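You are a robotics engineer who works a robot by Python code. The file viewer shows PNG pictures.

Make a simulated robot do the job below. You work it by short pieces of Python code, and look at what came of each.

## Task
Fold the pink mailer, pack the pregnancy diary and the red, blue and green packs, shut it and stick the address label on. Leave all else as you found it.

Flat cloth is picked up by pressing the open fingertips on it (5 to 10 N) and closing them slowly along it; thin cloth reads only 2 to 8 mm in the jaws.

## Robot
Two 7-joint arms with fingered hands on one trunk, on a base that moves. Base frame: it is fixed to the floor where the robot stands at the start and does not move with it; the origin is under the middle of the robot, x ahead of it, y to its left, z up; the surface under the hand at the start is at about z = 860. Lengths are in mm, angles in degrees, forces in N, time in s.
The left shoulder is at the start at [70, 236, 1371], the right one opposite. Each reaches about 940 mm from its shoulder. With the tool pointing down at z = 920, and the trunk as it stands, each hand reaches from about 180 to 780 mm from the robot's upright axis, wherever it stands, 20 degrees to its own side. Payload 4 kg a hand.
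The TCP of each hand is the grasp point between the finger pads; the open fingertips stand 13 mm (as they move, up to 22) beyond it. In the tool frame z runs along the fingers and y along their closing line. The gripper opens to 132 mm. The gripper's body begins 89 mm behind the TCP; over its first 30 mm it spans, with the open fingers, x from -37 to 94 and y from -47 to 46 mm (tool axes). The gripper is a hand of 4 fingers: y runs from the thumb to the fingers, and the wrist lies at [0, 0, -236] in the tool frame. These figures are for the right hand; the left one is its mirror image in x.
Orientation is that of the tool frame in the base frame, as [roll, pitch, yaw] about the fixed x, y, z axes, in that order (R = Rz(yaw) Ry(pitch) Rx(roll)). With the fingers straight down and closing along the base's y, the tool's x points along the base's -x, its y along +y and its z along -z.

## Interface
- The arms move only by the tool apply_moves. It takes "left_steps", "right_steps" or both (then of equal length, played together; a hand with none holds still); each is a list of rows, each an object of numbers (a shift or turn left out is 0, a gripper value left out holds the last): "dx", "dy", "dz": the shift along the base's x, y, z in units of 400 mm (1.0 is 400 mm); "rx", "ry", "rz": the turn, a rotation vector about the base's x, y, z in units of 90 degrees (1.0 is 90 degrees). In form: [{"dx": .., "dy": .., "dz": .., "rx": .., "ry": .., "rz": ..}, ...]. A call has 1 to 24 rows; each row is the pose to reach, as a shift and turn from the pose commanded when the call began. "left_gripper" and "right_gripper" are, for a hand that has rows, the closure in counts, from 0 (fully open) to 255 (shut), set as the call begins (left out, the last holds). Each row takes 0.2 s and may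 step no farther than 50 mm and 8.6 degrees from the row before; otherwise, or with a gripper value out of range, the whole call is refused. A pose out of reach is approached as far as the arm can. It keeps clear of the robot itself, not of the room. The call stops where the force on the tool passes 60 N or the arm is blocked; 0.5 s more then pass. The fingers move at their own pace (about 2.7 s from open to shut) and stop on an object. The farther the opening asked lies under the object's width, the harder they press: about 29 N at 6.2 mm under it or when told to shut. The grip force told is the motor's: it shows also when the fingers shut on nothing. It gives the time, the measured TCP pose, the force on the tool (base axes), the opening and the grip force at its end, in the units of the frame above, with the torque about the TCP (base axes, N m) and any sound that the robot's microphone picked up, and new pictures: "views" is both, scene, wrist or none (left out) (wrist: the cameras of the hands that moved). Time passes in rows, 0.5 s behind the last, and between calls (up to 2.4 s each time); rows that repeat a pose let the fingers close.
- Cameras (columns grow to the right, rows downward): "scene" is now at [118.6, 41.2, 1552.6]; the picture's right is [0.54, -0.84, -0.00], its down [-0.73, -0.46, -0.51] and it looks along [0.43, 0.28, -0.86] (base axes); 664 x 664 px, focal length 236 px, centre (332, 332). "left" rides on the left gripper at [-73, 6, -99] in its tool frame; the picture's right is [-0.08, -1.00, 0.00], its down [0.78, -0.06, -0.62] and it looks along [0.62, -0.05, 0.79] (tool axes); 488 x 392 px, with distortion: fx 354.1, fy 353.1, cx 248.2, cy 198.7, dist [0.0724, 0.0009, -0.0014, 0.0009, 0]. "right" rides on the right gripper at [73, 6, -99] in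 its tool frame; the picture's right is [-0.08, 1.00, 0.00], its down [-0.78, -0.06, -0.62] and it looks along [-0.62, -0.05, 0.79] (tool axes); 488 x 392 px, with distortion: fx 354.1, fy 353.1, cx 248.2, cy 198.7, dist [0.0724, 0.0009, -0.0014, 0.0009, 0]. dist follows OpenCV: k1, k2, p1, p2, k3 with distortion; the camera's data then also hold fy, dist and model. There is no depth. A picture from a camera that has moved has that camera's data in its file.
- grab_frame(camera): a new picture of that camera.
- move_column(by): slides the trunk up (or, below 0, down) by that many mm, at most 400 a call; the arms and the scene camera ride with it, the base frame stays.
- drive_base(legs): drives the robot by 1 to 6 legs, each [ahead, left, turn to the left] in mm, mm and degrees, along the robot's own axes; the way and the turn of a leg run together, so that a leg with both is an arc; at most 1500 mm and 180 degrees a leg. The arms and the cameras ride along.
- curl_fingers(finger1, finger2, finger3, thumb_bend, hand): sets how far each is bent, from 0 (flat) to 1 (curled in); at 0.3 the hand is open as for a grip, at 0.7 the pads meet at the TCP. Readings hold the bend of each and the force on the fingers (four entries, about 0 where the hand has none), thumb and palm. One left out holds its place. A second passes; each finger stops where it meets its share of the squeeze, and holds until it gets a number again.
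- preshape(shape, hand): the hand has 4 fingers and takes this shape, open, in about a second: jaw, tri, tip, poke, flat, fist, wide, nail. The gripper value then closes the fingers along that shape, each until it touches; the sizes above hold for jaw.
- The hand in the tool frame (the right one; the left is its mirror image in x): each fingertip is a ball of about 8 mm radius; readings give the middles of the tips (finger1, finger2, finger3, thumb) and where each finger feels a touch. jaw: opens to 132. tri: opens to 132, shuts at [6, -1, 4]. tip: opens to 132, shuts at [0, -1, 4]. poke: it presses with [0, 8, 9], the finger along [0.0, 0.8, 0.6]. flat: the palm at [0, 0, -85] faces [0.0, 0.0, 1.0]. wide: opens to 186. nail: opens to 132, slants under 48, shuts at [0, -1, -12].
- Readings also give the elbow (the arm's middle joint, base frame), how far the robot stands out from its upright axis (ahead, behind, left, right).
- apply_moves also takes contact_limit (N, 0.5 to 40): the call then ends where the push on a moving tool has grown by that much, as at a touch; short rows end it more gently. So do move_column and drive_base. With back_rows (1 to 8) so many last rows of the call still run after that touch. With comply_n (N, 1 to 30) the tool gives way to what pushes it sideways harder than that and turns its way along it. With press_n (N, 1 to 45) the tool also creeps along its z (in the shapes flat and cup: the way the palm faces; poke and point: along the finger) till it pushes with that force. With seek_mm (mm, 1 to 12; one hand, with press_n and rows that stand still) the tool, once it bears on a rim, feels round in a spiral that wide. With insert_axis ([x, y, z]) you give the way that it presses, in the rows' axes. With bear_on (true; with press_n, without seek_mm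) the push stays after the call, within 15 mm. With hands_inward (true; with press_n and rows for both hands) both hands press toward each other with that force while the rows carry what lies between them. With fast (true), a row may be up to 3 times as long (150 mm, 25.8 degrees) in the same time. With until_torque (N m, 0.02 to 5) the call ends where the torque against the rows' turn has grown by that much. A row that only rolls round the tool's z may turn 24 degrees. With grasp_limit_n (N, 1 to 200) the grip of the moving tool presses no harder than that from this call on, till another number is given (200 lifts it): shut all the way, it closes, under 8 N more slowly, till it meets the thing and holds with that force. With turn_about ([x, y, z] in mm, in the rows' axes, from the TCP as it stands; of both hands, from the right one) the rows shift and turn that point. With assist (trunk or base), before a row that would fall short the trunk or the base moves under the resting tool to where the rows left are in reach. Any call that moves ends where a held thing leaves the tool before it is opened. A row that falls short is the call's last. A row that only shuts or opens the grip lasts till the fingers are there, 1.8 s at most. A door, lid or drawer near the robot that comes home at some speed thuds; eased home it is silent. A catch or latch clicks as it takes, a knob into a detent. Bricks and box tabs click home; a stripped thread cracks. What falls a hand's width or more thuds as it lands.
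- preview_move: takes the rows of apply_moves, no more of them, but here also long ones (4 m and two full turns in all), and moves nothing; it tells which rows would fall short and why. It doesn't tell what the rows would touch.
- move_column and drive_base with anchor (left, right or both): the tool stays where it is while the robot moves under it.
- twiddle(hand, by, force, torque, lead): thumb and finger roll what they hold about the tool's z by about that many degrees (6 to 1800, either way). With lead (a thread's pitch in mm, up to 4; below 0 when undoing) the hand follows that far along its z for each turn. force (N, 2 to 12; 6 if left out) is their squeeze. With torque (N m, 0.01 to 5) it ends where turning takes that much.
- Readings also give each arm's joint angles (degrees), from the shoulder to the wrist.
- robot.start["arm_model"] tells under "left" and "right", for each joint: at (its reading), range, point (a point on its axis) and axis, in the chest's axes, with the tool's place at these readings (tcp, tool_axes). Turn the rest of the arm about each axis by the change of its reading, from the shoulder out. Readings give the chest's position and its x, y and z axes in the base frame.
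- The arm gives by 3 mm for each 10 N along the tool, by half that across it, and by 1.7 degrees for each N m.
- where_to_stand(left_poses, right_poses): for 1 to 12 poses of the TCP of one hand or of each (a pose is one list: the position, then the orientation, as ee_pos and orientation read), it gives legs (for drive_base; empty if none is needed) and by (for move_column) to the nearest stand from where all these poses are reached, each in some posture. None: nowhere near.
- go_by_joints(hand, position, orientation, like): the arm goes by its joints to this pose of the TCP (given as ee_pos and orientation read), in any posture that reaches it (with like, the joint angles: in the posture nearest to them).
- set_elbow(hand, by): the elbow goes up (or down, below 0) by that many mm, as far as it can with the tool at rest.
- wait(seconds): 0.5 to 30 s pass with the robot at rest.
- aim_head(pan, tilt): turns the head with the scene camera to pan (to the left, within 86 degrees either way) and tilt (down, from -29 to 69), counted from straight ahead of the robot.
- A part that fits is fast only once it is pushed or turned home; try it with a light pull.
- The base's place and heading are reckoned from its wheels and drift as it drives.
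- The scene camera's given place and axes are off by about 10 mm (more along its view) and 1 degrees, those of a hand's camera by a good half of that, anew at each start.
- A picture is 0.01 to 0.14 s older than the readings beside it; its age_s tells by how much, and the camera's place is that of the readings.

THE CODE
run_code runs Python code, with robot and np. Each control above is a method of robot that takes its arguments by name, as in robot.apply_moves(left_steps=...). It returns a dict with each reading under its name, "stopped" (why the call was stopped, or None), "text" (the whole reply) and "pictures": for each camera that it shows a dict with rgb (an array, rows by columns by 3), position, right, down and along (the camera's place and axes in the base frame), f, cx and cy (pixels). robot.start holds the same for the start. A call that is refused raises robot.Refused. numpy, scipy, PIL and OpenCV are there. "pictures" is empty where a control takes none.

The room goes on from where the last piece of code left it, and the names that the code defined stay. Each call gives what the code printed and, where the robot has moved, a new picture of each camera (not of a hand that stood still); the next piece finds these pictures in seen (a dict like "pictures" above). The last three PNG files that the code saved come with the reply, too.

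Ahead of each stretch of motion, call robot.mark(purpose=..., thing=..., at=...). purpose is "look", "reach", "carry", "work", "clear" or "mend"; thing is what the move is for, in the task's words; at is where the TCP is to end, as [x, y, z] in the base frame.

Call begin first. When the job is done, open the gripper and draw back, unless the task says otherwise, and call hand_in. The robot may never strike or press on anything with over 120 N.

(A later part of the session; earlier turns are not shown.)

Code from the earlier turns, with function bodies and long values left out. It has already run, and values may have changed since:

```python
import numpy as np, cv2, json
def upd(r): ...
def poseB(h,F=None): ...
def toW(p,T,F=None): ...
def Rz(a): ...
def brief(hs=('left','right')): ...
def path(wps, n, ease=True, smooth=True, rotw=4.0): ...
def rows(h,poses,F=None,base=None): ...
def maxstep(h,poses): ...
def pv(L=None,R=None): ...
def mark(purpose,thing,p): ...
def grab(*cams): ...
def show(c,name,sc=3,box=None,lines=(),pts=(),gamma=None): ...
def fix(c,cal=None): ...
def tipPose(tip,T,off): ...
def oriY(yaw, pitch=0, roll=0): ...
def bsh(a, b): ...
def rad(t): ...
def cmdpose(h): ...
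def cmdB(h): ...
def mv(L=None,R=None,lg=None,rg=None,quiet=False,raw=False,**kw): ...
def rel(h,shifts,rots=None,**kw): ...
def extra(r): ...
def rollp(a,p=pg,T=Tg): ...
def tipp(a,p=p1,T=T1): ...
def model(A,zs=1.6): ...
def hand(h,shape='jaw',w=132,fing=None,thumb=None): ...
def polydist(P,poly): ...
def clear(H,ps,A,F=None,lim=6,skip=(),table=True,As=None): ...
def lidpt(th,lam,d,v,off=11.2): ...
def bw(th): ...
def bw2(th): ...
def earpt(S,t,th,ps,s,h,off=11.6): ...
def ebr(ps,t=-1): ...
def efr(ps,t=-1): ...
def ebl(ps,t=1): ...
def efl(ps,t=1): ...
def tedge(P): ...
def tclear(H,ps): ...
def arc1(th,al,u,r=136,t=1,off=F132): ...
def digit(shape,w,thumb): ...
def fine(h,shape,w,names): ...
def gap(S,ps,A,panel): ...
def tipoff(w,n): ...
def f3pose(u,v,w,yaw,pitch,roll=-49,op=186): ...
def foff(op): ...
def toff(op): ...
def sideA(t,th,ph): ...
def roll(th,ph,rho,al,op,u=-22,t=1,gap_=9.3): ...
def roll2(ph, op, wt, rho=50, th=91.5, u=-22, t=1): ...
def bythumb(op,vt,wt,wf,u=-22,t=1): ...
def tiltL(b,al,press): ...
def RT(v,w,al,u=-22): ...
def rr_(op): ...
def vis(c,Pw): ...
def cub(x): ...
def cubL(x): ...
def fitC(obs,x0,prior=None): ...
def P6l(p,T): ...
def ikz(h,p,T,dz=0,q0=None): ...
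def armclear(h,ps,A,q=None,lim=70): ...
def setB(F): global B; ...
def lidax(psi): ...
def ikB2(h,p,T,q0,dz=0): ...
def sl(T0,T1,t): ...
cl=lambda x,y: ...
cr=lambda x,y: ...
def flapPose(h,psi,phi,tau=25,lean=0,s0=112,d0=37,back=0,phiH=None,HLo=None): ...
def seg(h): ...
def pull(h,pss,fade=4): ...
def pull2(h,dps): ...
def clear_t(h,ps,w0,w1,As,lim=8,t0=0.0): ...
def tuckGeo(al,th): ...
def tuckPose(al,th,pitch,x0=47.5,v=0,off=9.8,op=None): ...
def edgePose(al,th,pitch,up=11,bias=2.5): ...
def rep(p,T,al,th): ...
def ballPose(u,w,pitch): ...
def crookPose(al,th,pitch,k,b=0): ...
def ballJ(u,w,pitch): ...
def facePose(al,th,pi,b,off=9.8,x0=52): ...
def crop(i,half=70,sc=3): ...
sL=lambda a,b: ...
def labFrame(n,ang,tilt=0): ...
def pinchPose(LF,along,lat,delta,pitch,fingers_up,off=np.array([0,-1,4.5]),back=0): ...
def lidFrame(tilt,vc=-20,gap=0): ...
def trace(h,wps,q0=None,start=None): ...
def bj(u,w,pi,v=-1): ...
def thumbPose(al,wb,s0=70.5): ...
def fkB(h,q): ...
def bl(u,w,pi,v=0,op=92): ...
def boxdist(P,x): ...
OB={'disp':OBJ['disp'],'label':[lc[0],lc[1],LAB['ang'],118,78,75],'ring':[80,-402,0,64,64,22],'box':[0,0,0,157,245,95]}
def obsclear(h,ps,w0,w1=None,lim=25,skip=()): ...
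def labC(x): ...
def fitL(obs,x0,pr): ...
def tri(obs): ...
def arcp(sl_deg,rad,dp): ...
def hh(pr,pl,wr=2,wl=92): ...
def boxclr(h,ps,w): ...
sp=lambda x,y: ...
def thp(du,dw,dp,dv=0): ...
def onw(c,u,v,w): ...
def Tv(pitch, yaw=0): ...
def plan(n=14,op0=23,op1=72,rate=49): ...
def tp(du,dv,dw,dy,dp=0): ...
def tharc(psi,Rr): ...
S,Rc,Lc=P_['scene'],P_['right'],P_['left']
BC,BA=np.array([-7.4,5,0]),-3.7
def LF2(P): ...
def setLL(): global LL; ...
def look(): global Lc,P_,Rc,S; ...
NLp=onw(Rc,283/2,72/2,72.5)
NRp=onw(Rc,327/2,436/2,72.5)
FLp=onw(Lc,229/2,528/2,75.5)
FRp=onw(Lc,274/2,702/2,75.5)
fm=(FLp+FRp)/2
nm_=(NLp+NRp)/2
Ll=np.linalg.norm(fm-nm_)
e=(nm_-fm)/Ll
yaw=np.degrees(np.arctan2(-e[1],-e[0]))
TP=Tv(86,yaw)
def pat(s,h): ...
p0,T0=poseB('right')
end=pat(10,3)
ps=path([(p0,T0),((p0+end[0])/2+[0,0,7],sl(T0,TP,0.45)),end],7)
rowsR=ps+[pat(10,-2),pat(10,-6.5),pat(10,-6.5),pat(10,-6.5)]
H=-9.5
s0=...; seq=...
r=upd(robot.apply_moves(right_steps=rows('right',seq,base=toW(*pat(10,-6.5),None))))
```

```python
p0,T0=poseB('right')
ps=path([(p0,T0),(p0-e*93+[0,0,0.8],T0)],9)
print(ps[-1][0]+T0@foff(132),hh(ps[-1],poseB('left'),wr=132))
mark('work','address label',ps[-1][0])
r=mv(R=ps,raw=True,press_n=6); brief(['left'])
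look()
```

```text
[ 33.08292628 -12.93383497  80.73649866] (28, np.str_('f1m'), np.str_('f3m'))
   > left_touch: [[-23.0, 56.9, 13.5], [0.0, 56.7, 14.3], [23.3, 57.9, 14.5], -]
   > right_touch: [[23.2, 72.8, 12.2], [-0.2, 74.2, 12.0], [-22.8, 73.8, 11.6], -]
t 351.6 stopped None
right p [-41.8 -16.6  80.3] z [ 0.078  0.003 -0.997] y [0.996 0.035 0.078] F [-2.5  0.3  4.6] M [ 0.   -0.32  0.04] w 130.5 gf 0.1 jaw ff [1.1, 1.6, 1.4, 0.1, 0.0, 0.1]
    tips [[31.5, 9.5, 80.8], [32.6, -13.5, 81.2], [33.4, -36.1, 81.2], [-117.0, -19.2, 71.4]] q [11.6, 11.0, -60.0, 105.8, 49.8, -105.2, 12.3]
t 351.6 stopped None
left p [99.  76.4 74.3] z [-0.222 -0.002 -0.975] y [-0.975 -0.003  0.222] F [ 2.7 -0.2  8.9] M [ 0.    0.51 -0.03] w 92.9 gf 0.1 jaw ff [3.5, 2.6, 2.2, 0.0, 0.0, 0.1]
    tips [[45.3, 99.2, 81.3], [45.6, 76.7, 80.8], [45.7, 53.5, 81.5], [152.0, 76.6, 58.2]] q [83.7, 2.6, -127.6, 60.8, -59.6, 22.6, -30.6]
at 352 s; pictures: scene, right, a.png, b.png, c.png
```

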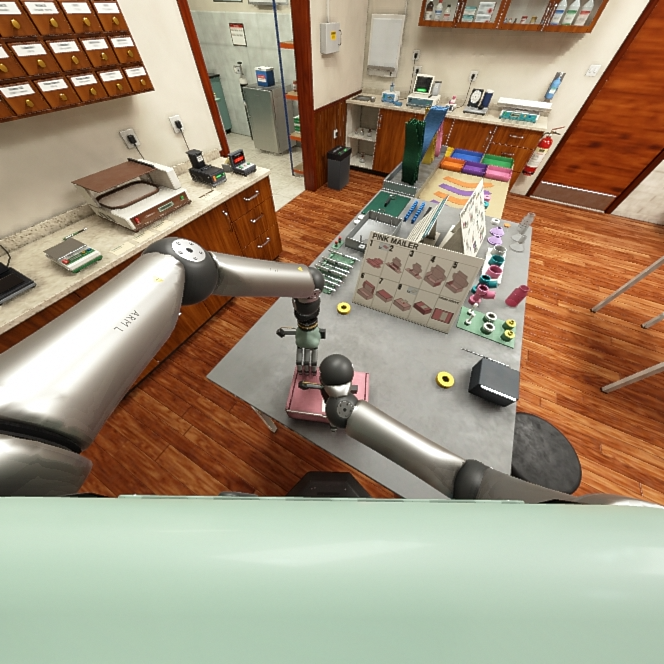

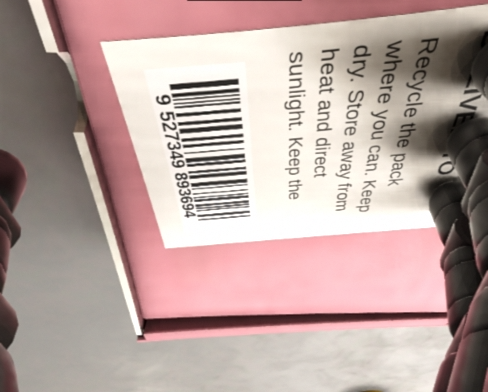

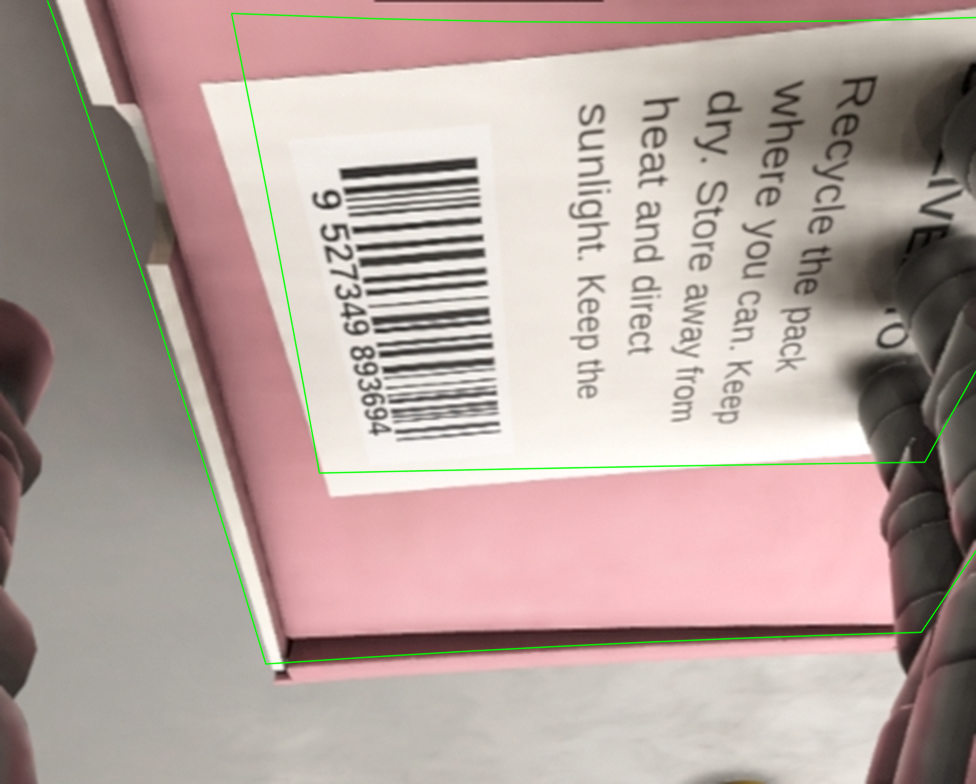

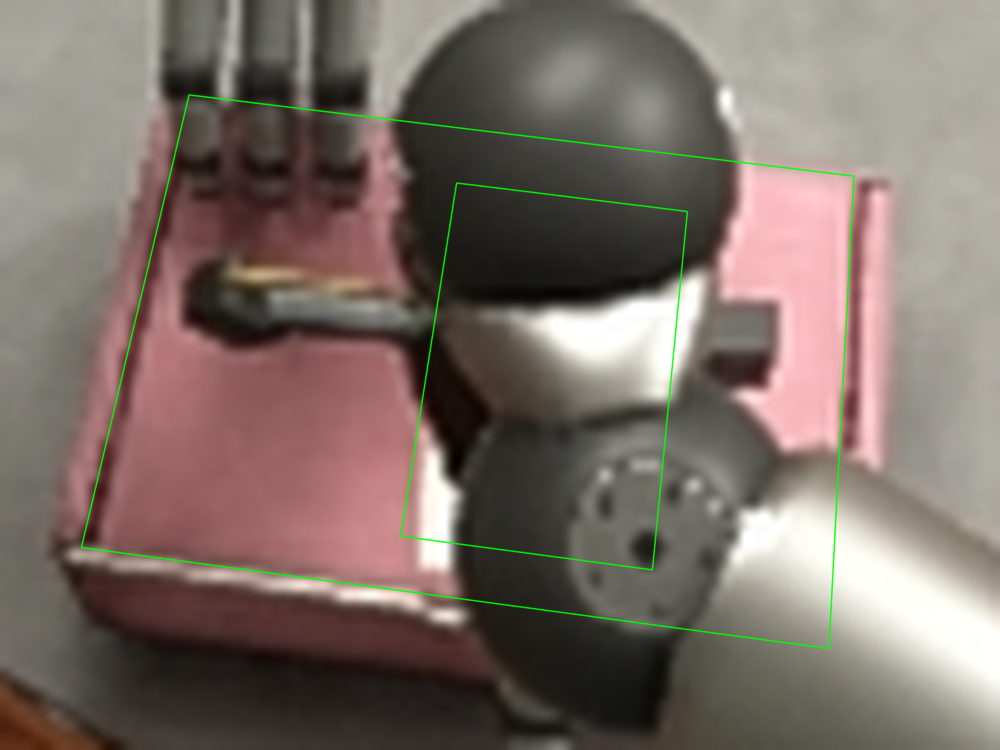

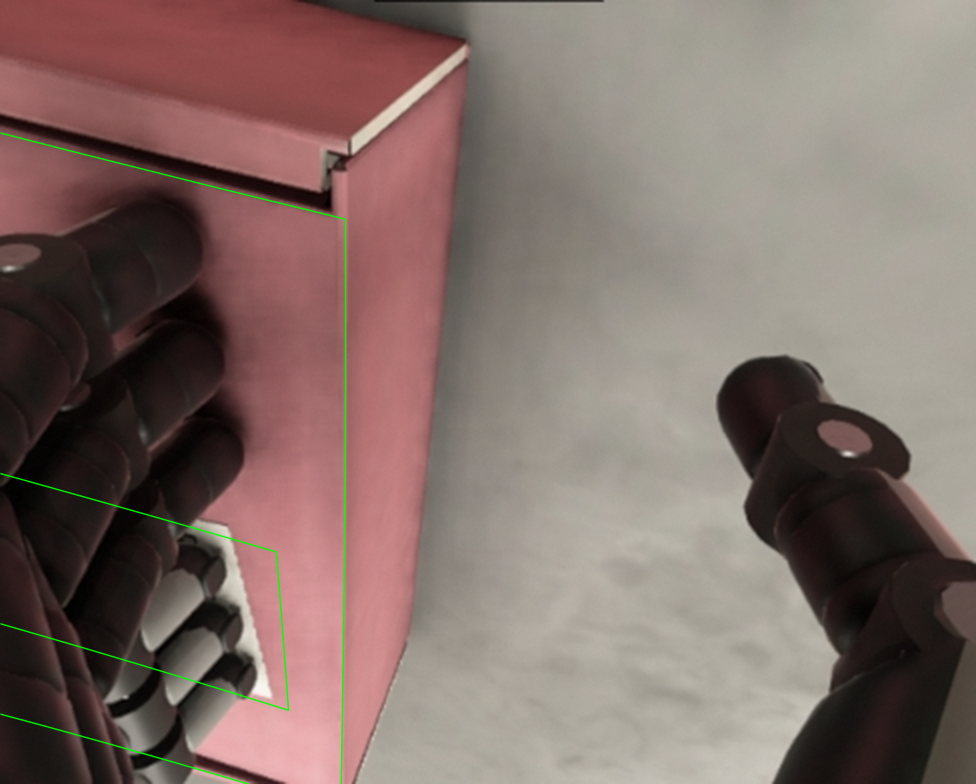

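```python
pr,Tr=poseB('right'); pl_,Tl=poseB('left')
eR=(np.array([-95.,-225,225]),Tv(68,8)); eL=(np.array([70.,200,225]),oriY(180,0,0))
psR=path([(pr,Tr),(pr+[-3,-6,42],Tr),eR],10); psL=path([(pl_,Tl),(pl_+[0,5,45],Tl),eL],10)
print(maxstep('right',psR),maxstep('left',psL))
def mind(h,ps,o):
    S_,N_=hand(h,'jaw',o); return [round(float((boxdist(p+S_[:,:3]@T.T,[BC[0],BC[1],BA,156,238,73])-S_[:,3]).min())) for p,T in ps]
print(mind('right',psR,132),mind('left',psL,110),[hh(a,b,132,120)[0] for a,b in zip(psR,psL)])
pv(L=psL,R=psR)
```

```text
(np.float64(45.23157034519507), np.float64(2.80442231700899)) (np.float64(31.136348508149823), np.float64(2.101312391906566))
[9, 34, 53, 71, 89, 104, 121, 147, 169, 177] [9, 28, 51, 70, 88, 104, 119, 133, 144, 149] [28, 33, 46, 70, 106, 153, 212, 272, 319, 335]
right hand would fall short: row 8, 9, 10 (row 8: joint 4 at its end (1 is at the shoulder); short by 38.0 mm and 2.0 degrees; the last pose is in reach with the trunk moved by -400.0 mm; with assist the robot looks for a place from which the rows are in reach)
left fingertips at the last pose, as now bent (base frame): [[155.0, 528.0, 1077.0], [170.0, 510.0, 1076.0], [184.0, 492.0, 1077.0], [256.0, 577.0, 1080.0]]
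right fingertips at the last pose, as now bent (base frame): [[379.0, 175.0, 1107.0], [396.0, 159.0, 1107.0], [412.0, 143.0, 1107.0], [298.0, 58.0, 1054.0]]
at 352 s; pictures: scene
```

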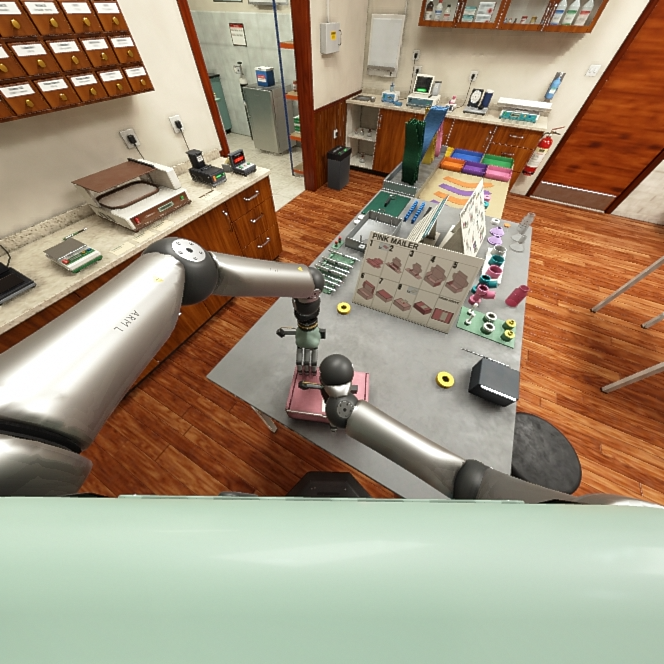

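```python
eR=(np.array([15.,-245,215]),Tv(70,6))
psR=path([(pr,Tr),(pr+[2,-6,42],Tr),eR],10)
print(maxstep('right',psR),mind('right',psR,132),[hh(a,b,132,120)[0] for a,b in zip(psR,psL)])
txt=robot.preview_move(left_steps=rows('left',psL),right_steps=rows('right',psR))['text']; print(txt)
if txt.startswith('every row is in reach'):
    mark('clear','pink mailer',eR[0])
    r=mv(L=psL,R=psR,lg=0,rg=0,raw=True)
    P_=grab('scene','right','left'); S,Rc,Lc=P_['scene'],P_['right'],P_['left']
    show(fix(S),'b.png',sc=10,box=(280,355,380,430))
    show(fix(Lc),'c.png',sc=2)
```

```text
(np.float64(49.23583179800252), np.float64(2.4044552934103964)) [9, 33, 49, 64, 77, 89, 107, 135, 161, 170] [28, 33, 46, 71, 108, 137, 180, 234, 283, 301]
every row is in reach
left fingertips at the last pose, as now bent (base frame): [[155.0, 528.0, 1077.0], [170.0, 510.0, 1076.0], [184.0, 492.0, 1077.0], [256.0, 577.0, 1080.0]]
right fingertips at the last pose, as now bent (base frame): [[481.0, 226.0, 1095.0], [497.0, 210.0, 1095.0], [513.0, 193.0, 1095.0], [395.0, 111.0, 1047.0]]
t 354.7 stopped None
left p [ 71.  200.3 222.3] z [ 0.016  0.002 -1.   ] y [-1.    -0.    -0.016] F [-0.2 -0.2 -0.1] M [-0.02 -0.02  0.03] w 131.8 gf 0.1 jaw ff [0.0, 0.0, 0.0, 0.0, 0.0, 0.1]
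    tips [[-2.5, 224.2, 216.0], [-2.8, 200.4, 216.4], [-2.8, 177.4, 216.3], [146.7, 200.4, 219.5]] q [105.4, 34.4, -123.6, 106.4, -62.6, 4.4, -23.6]
right p [  15.6 -243.1  214.5] z [ 0.325  0.035 -0.945] y [0.94  0.095 0.327] F [ 0.1 -0.6  0.7] M [-0.02  0.   -0.03] w 131.4 gf 0.1 jaw ff [0.0, 0.0, 0.0, 0.0, 0.0, 0.0]
    tips [[84.5, -213.0, 233.4], [87.0, -235.4, 234.2], [89.3, -258.0, 234.1], [-54.6, -250.2, 186.9]] q [0.5, 32.9, -29.3, 135.0, 60.2, -110.5, -20.7]
at 355 s; pictures: scene, right, left, b.png, c.png
```

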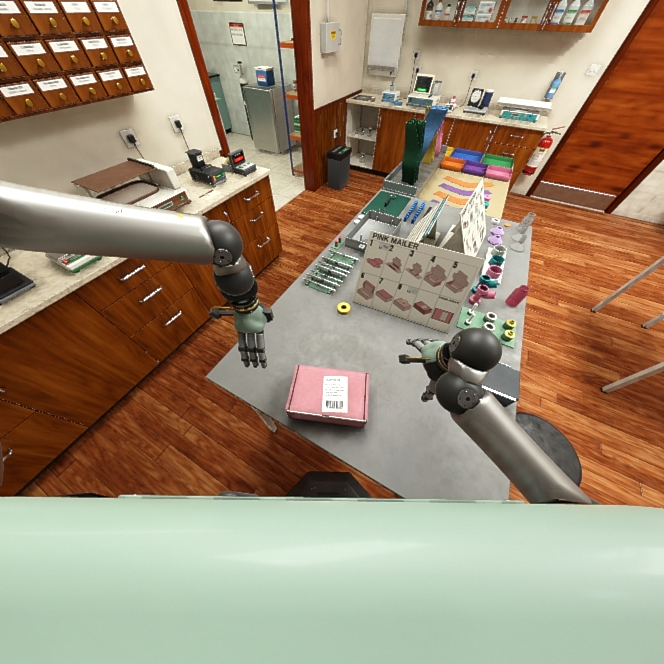

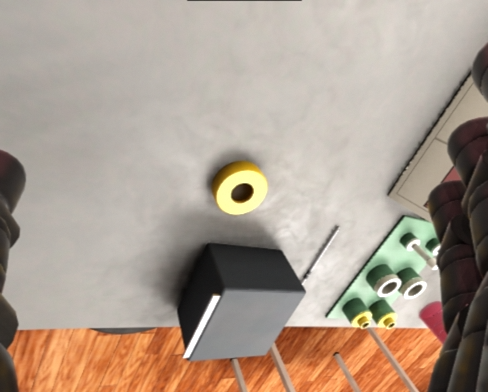

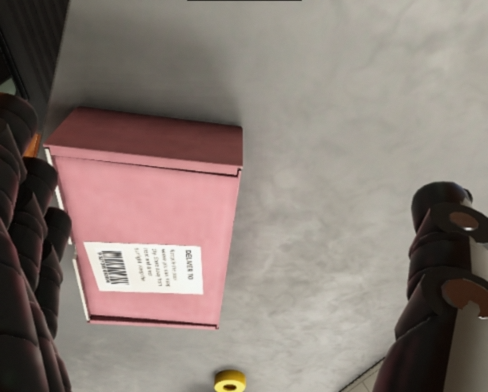

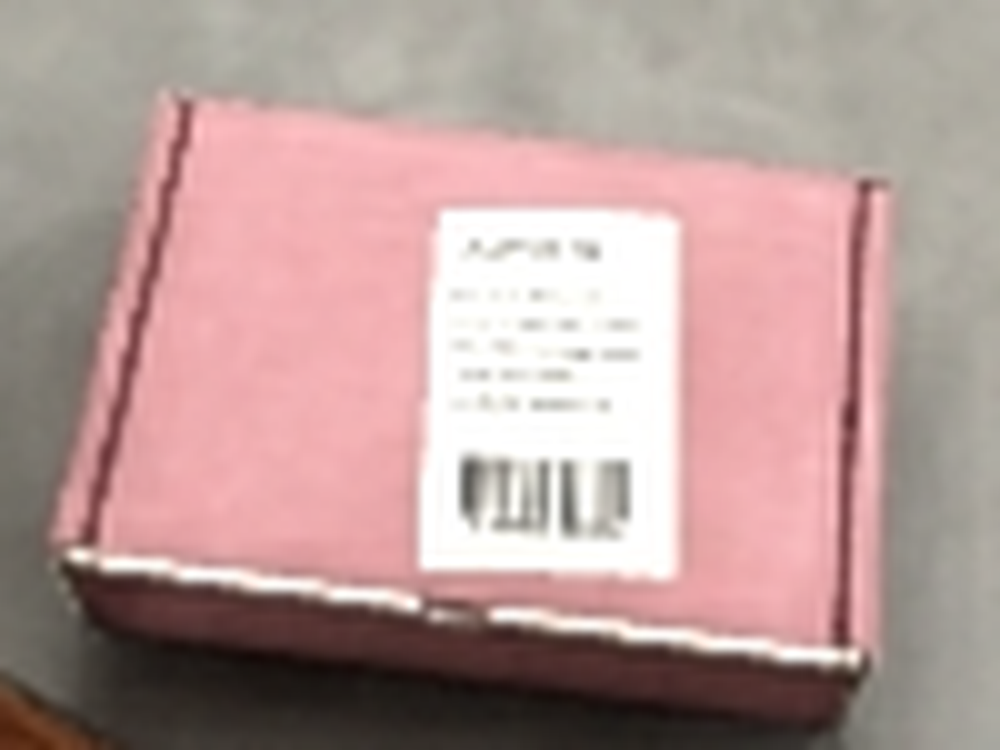

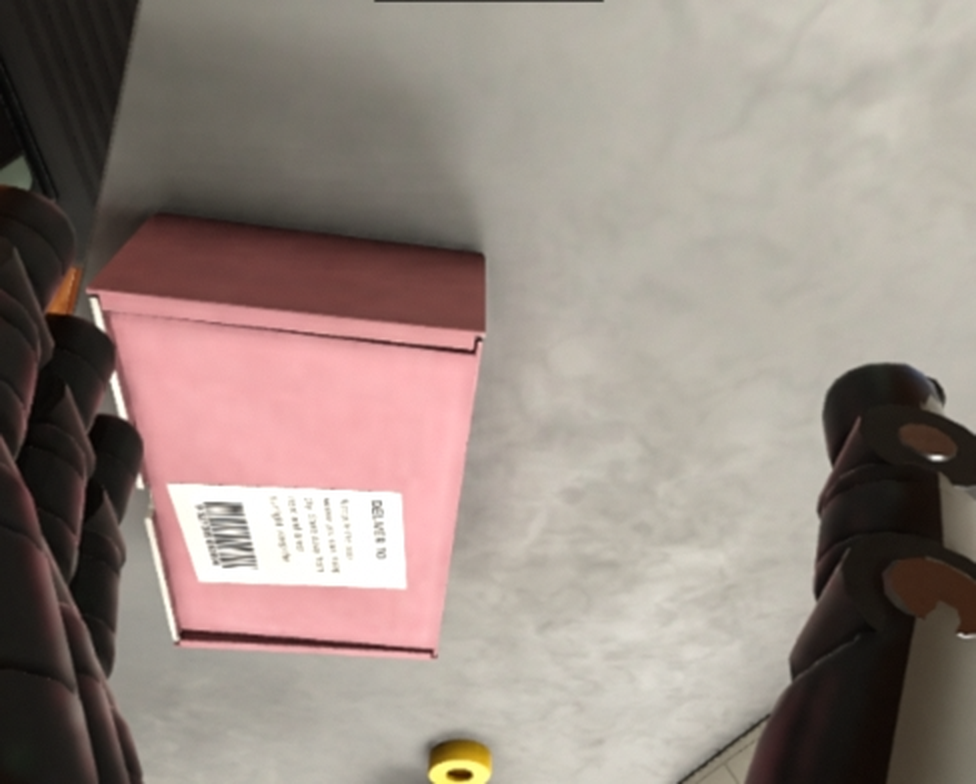

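```python
P_=grab('scene','right','left'); S,Rc,Lc=P_['scene'],P_['right'],P_['left']
brief()
cs={k:onw(Lc,uv[0]/2,uv[1]/2,w) for k,uv,w in (('NL',(167,484),72),('NR',(199,581),72),('FL',(401,493),75.5),('FR',(406,589),75.5),('bFL',(88,291),78.4),('bRL',(486,334),78.4),('bRR',(437,658),78.4),('bFR',(176,645),78.4))}
bc=(cs['bFL']+cs['bRL']+cs['bRR']+cs['bFR'])/4; ex=(cs['bRL']+cs['bRR']-cs['bFL']-cs['bFR']); ey=(cs['bFL']+cs['bRL']-cs['bFR']-cs['bRR'])
ba=np.degrees((np.arctan2(ex[1],ex[0])+np.arctan2(-ey[0],ey[1]))/2)
print('box centre',bc.round(1),'yaw',round(ba,1))
for k,v in cs.items(): print(k,((v-bc)@Rz(ba))[:2].round(1))
show(robot.start['pictures']['scene'],'a.png',sc=1.6)
show(S,'b.png',sc=1.6)
show(Lc,'c.png',sc=4,box=(20,90,270,345))
```

```text
t 354.7 stopped None
left p [ 71.  200.3 222.3] z [ 0.016  0.002 -1.   ] y [-1.    -0.    -0.016] F [-0.2 -0.2 -0.1] M [-0.02 -0.02  0.03] w 131.8 gf 0.1 jaw ff [0.0, 0.0, 0.0, 0.0, 0.0, 0.1]
    tips [[-2.5, 224.2, 216.0], [-2.8, 200.4, 216.4], [-2.8, 177.4, 216.3], [146.7, 200.4, 219.5]] q [105.4, 34.4, -123.6, 106.4, -62.6, 4.4, -23.6]
right p [  15.6 -243.1  214.5] z [ 0.325  0.035 -0.945] y [0.94  0.095 0.327] F [ 0.1 -0.6  0.7] M [-0.02  0.   -0.03] w 131.4 gf 0.1 jaw ff [0.0, 0.0, 0.0, 0.0, 0.0, 0.0]
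    tips [[84.5, -213.0, 233.4], [87.0, -235.4, 234.2], [89.3, -258.0, 234.1], [-54.6, -250.2, 186.9]] q [0.5, 32.9, -29.3, 135.0, 60.2, -110.5, -20.7]
box centre [-6.   7.6 78.4] yaw -3.4
NL [-66.4   8.7]
NR [-59.9 -66.4]
FL [46.8 18.7]
FR [ 53.5 -57.6]
bFL [-76.8 119. ]
bRL [ 76.9 119.2]
bRR [  76.2 -119.1]
bFR [ -76.3 -119.1]
at 355 s; pictures: a.png, b.png, c.png
```

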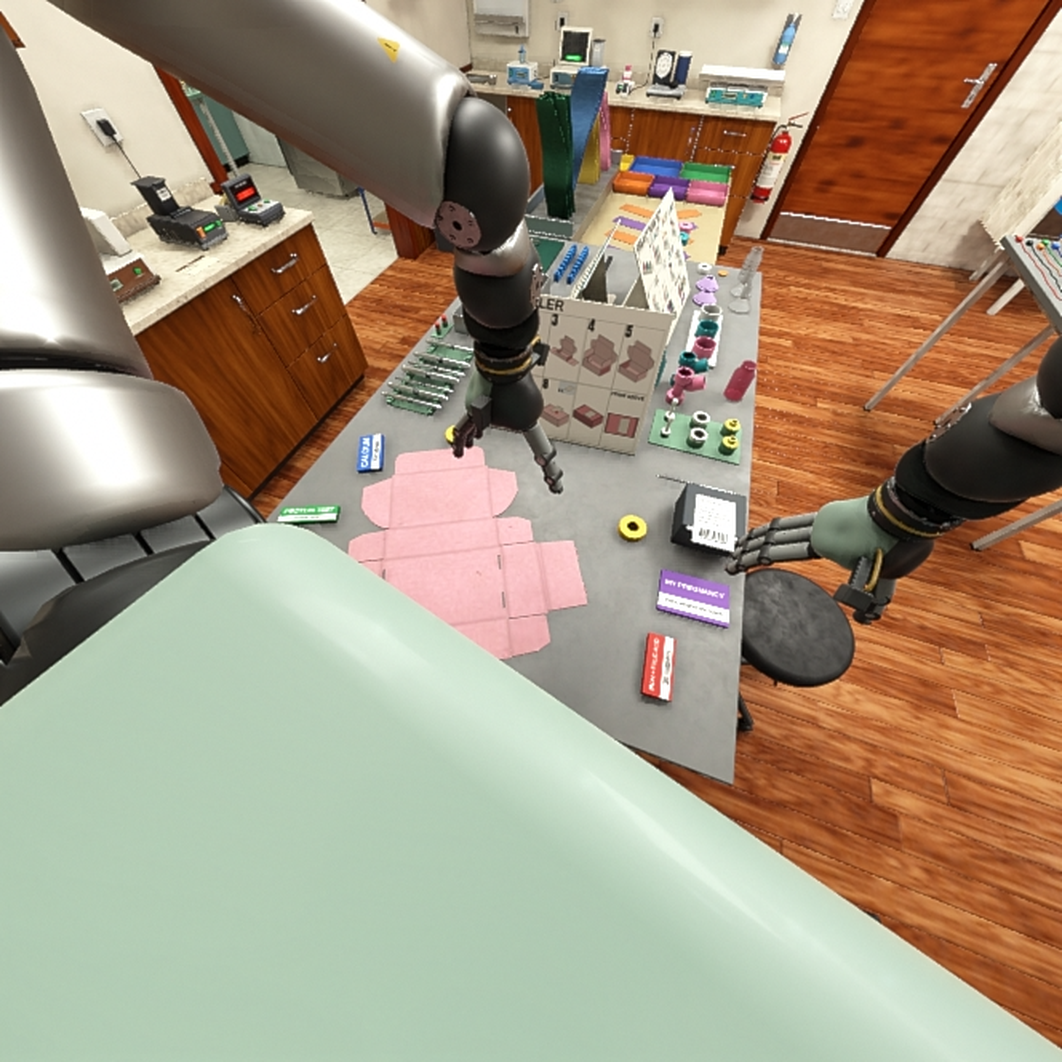

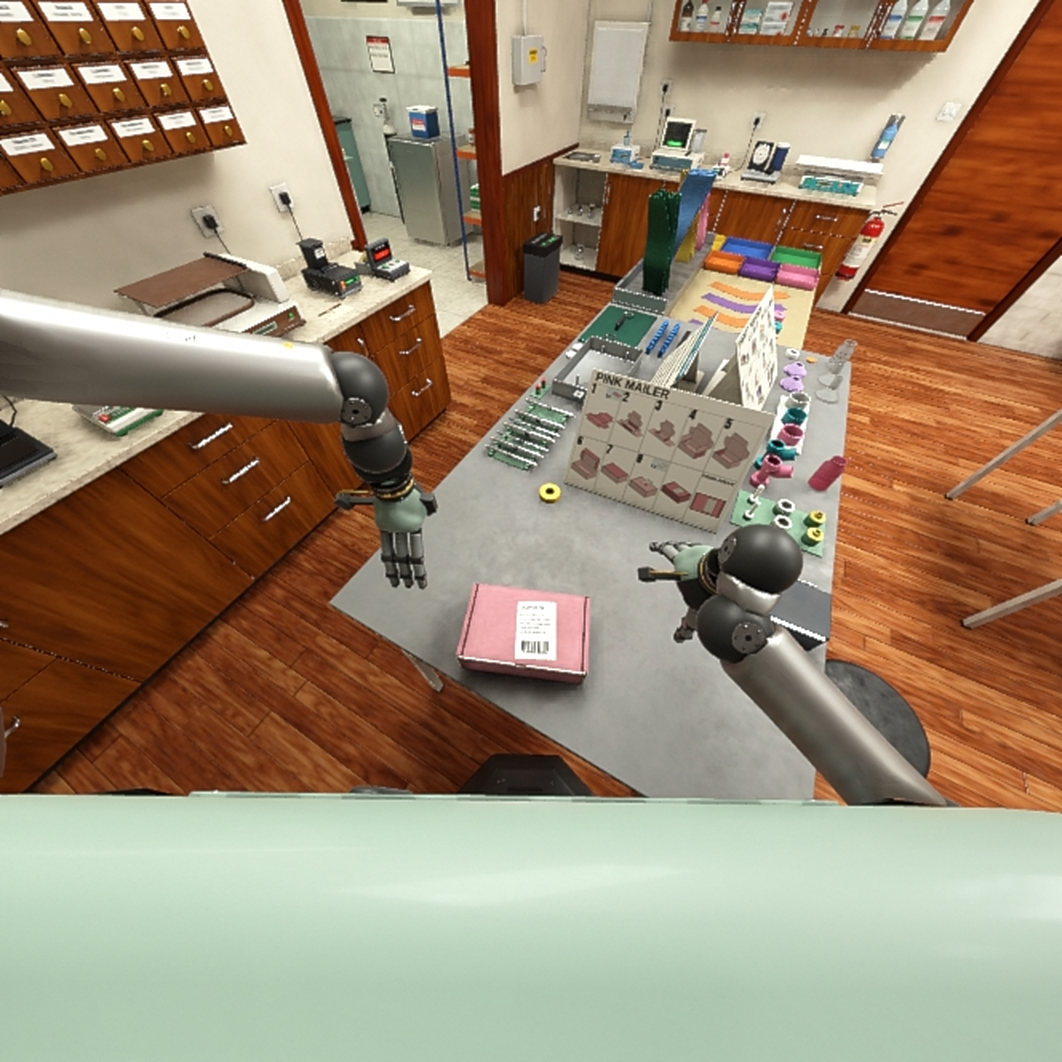

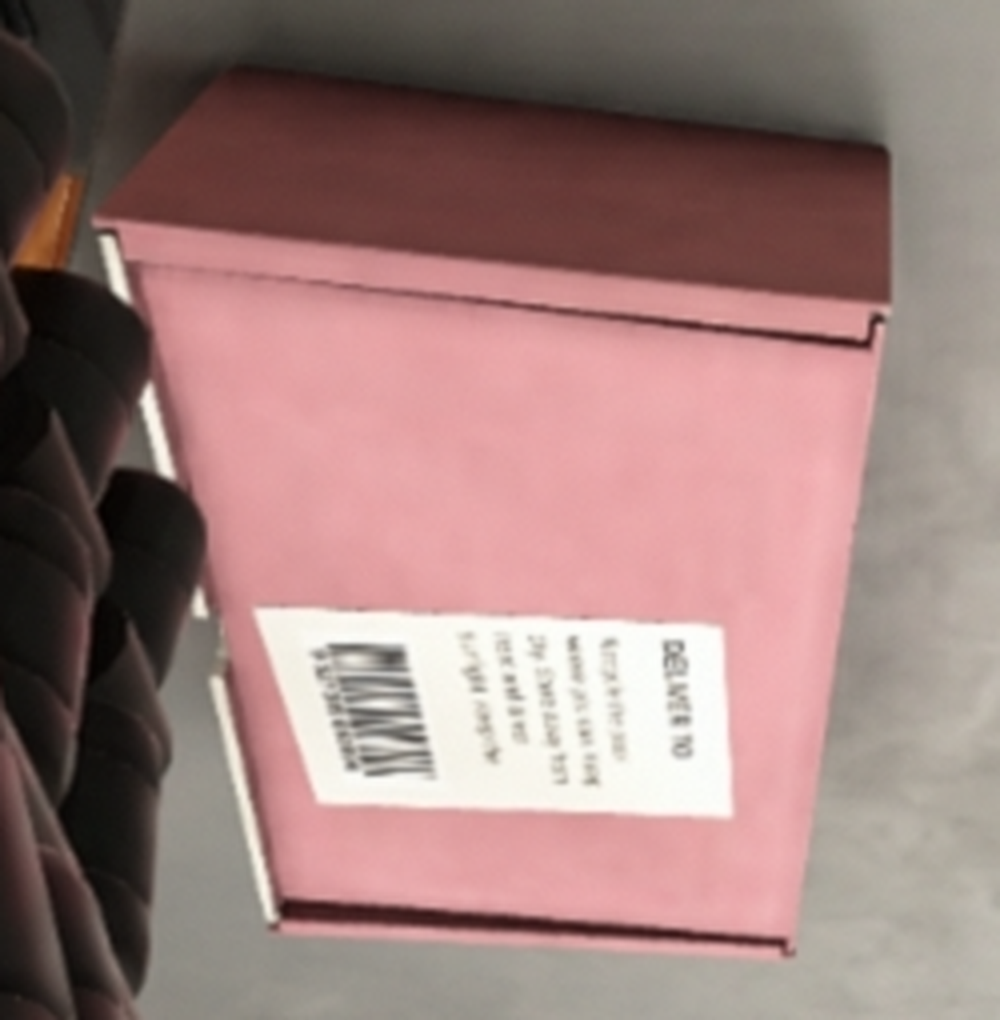

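Request:
hand_in()

```text
Handed in.
```

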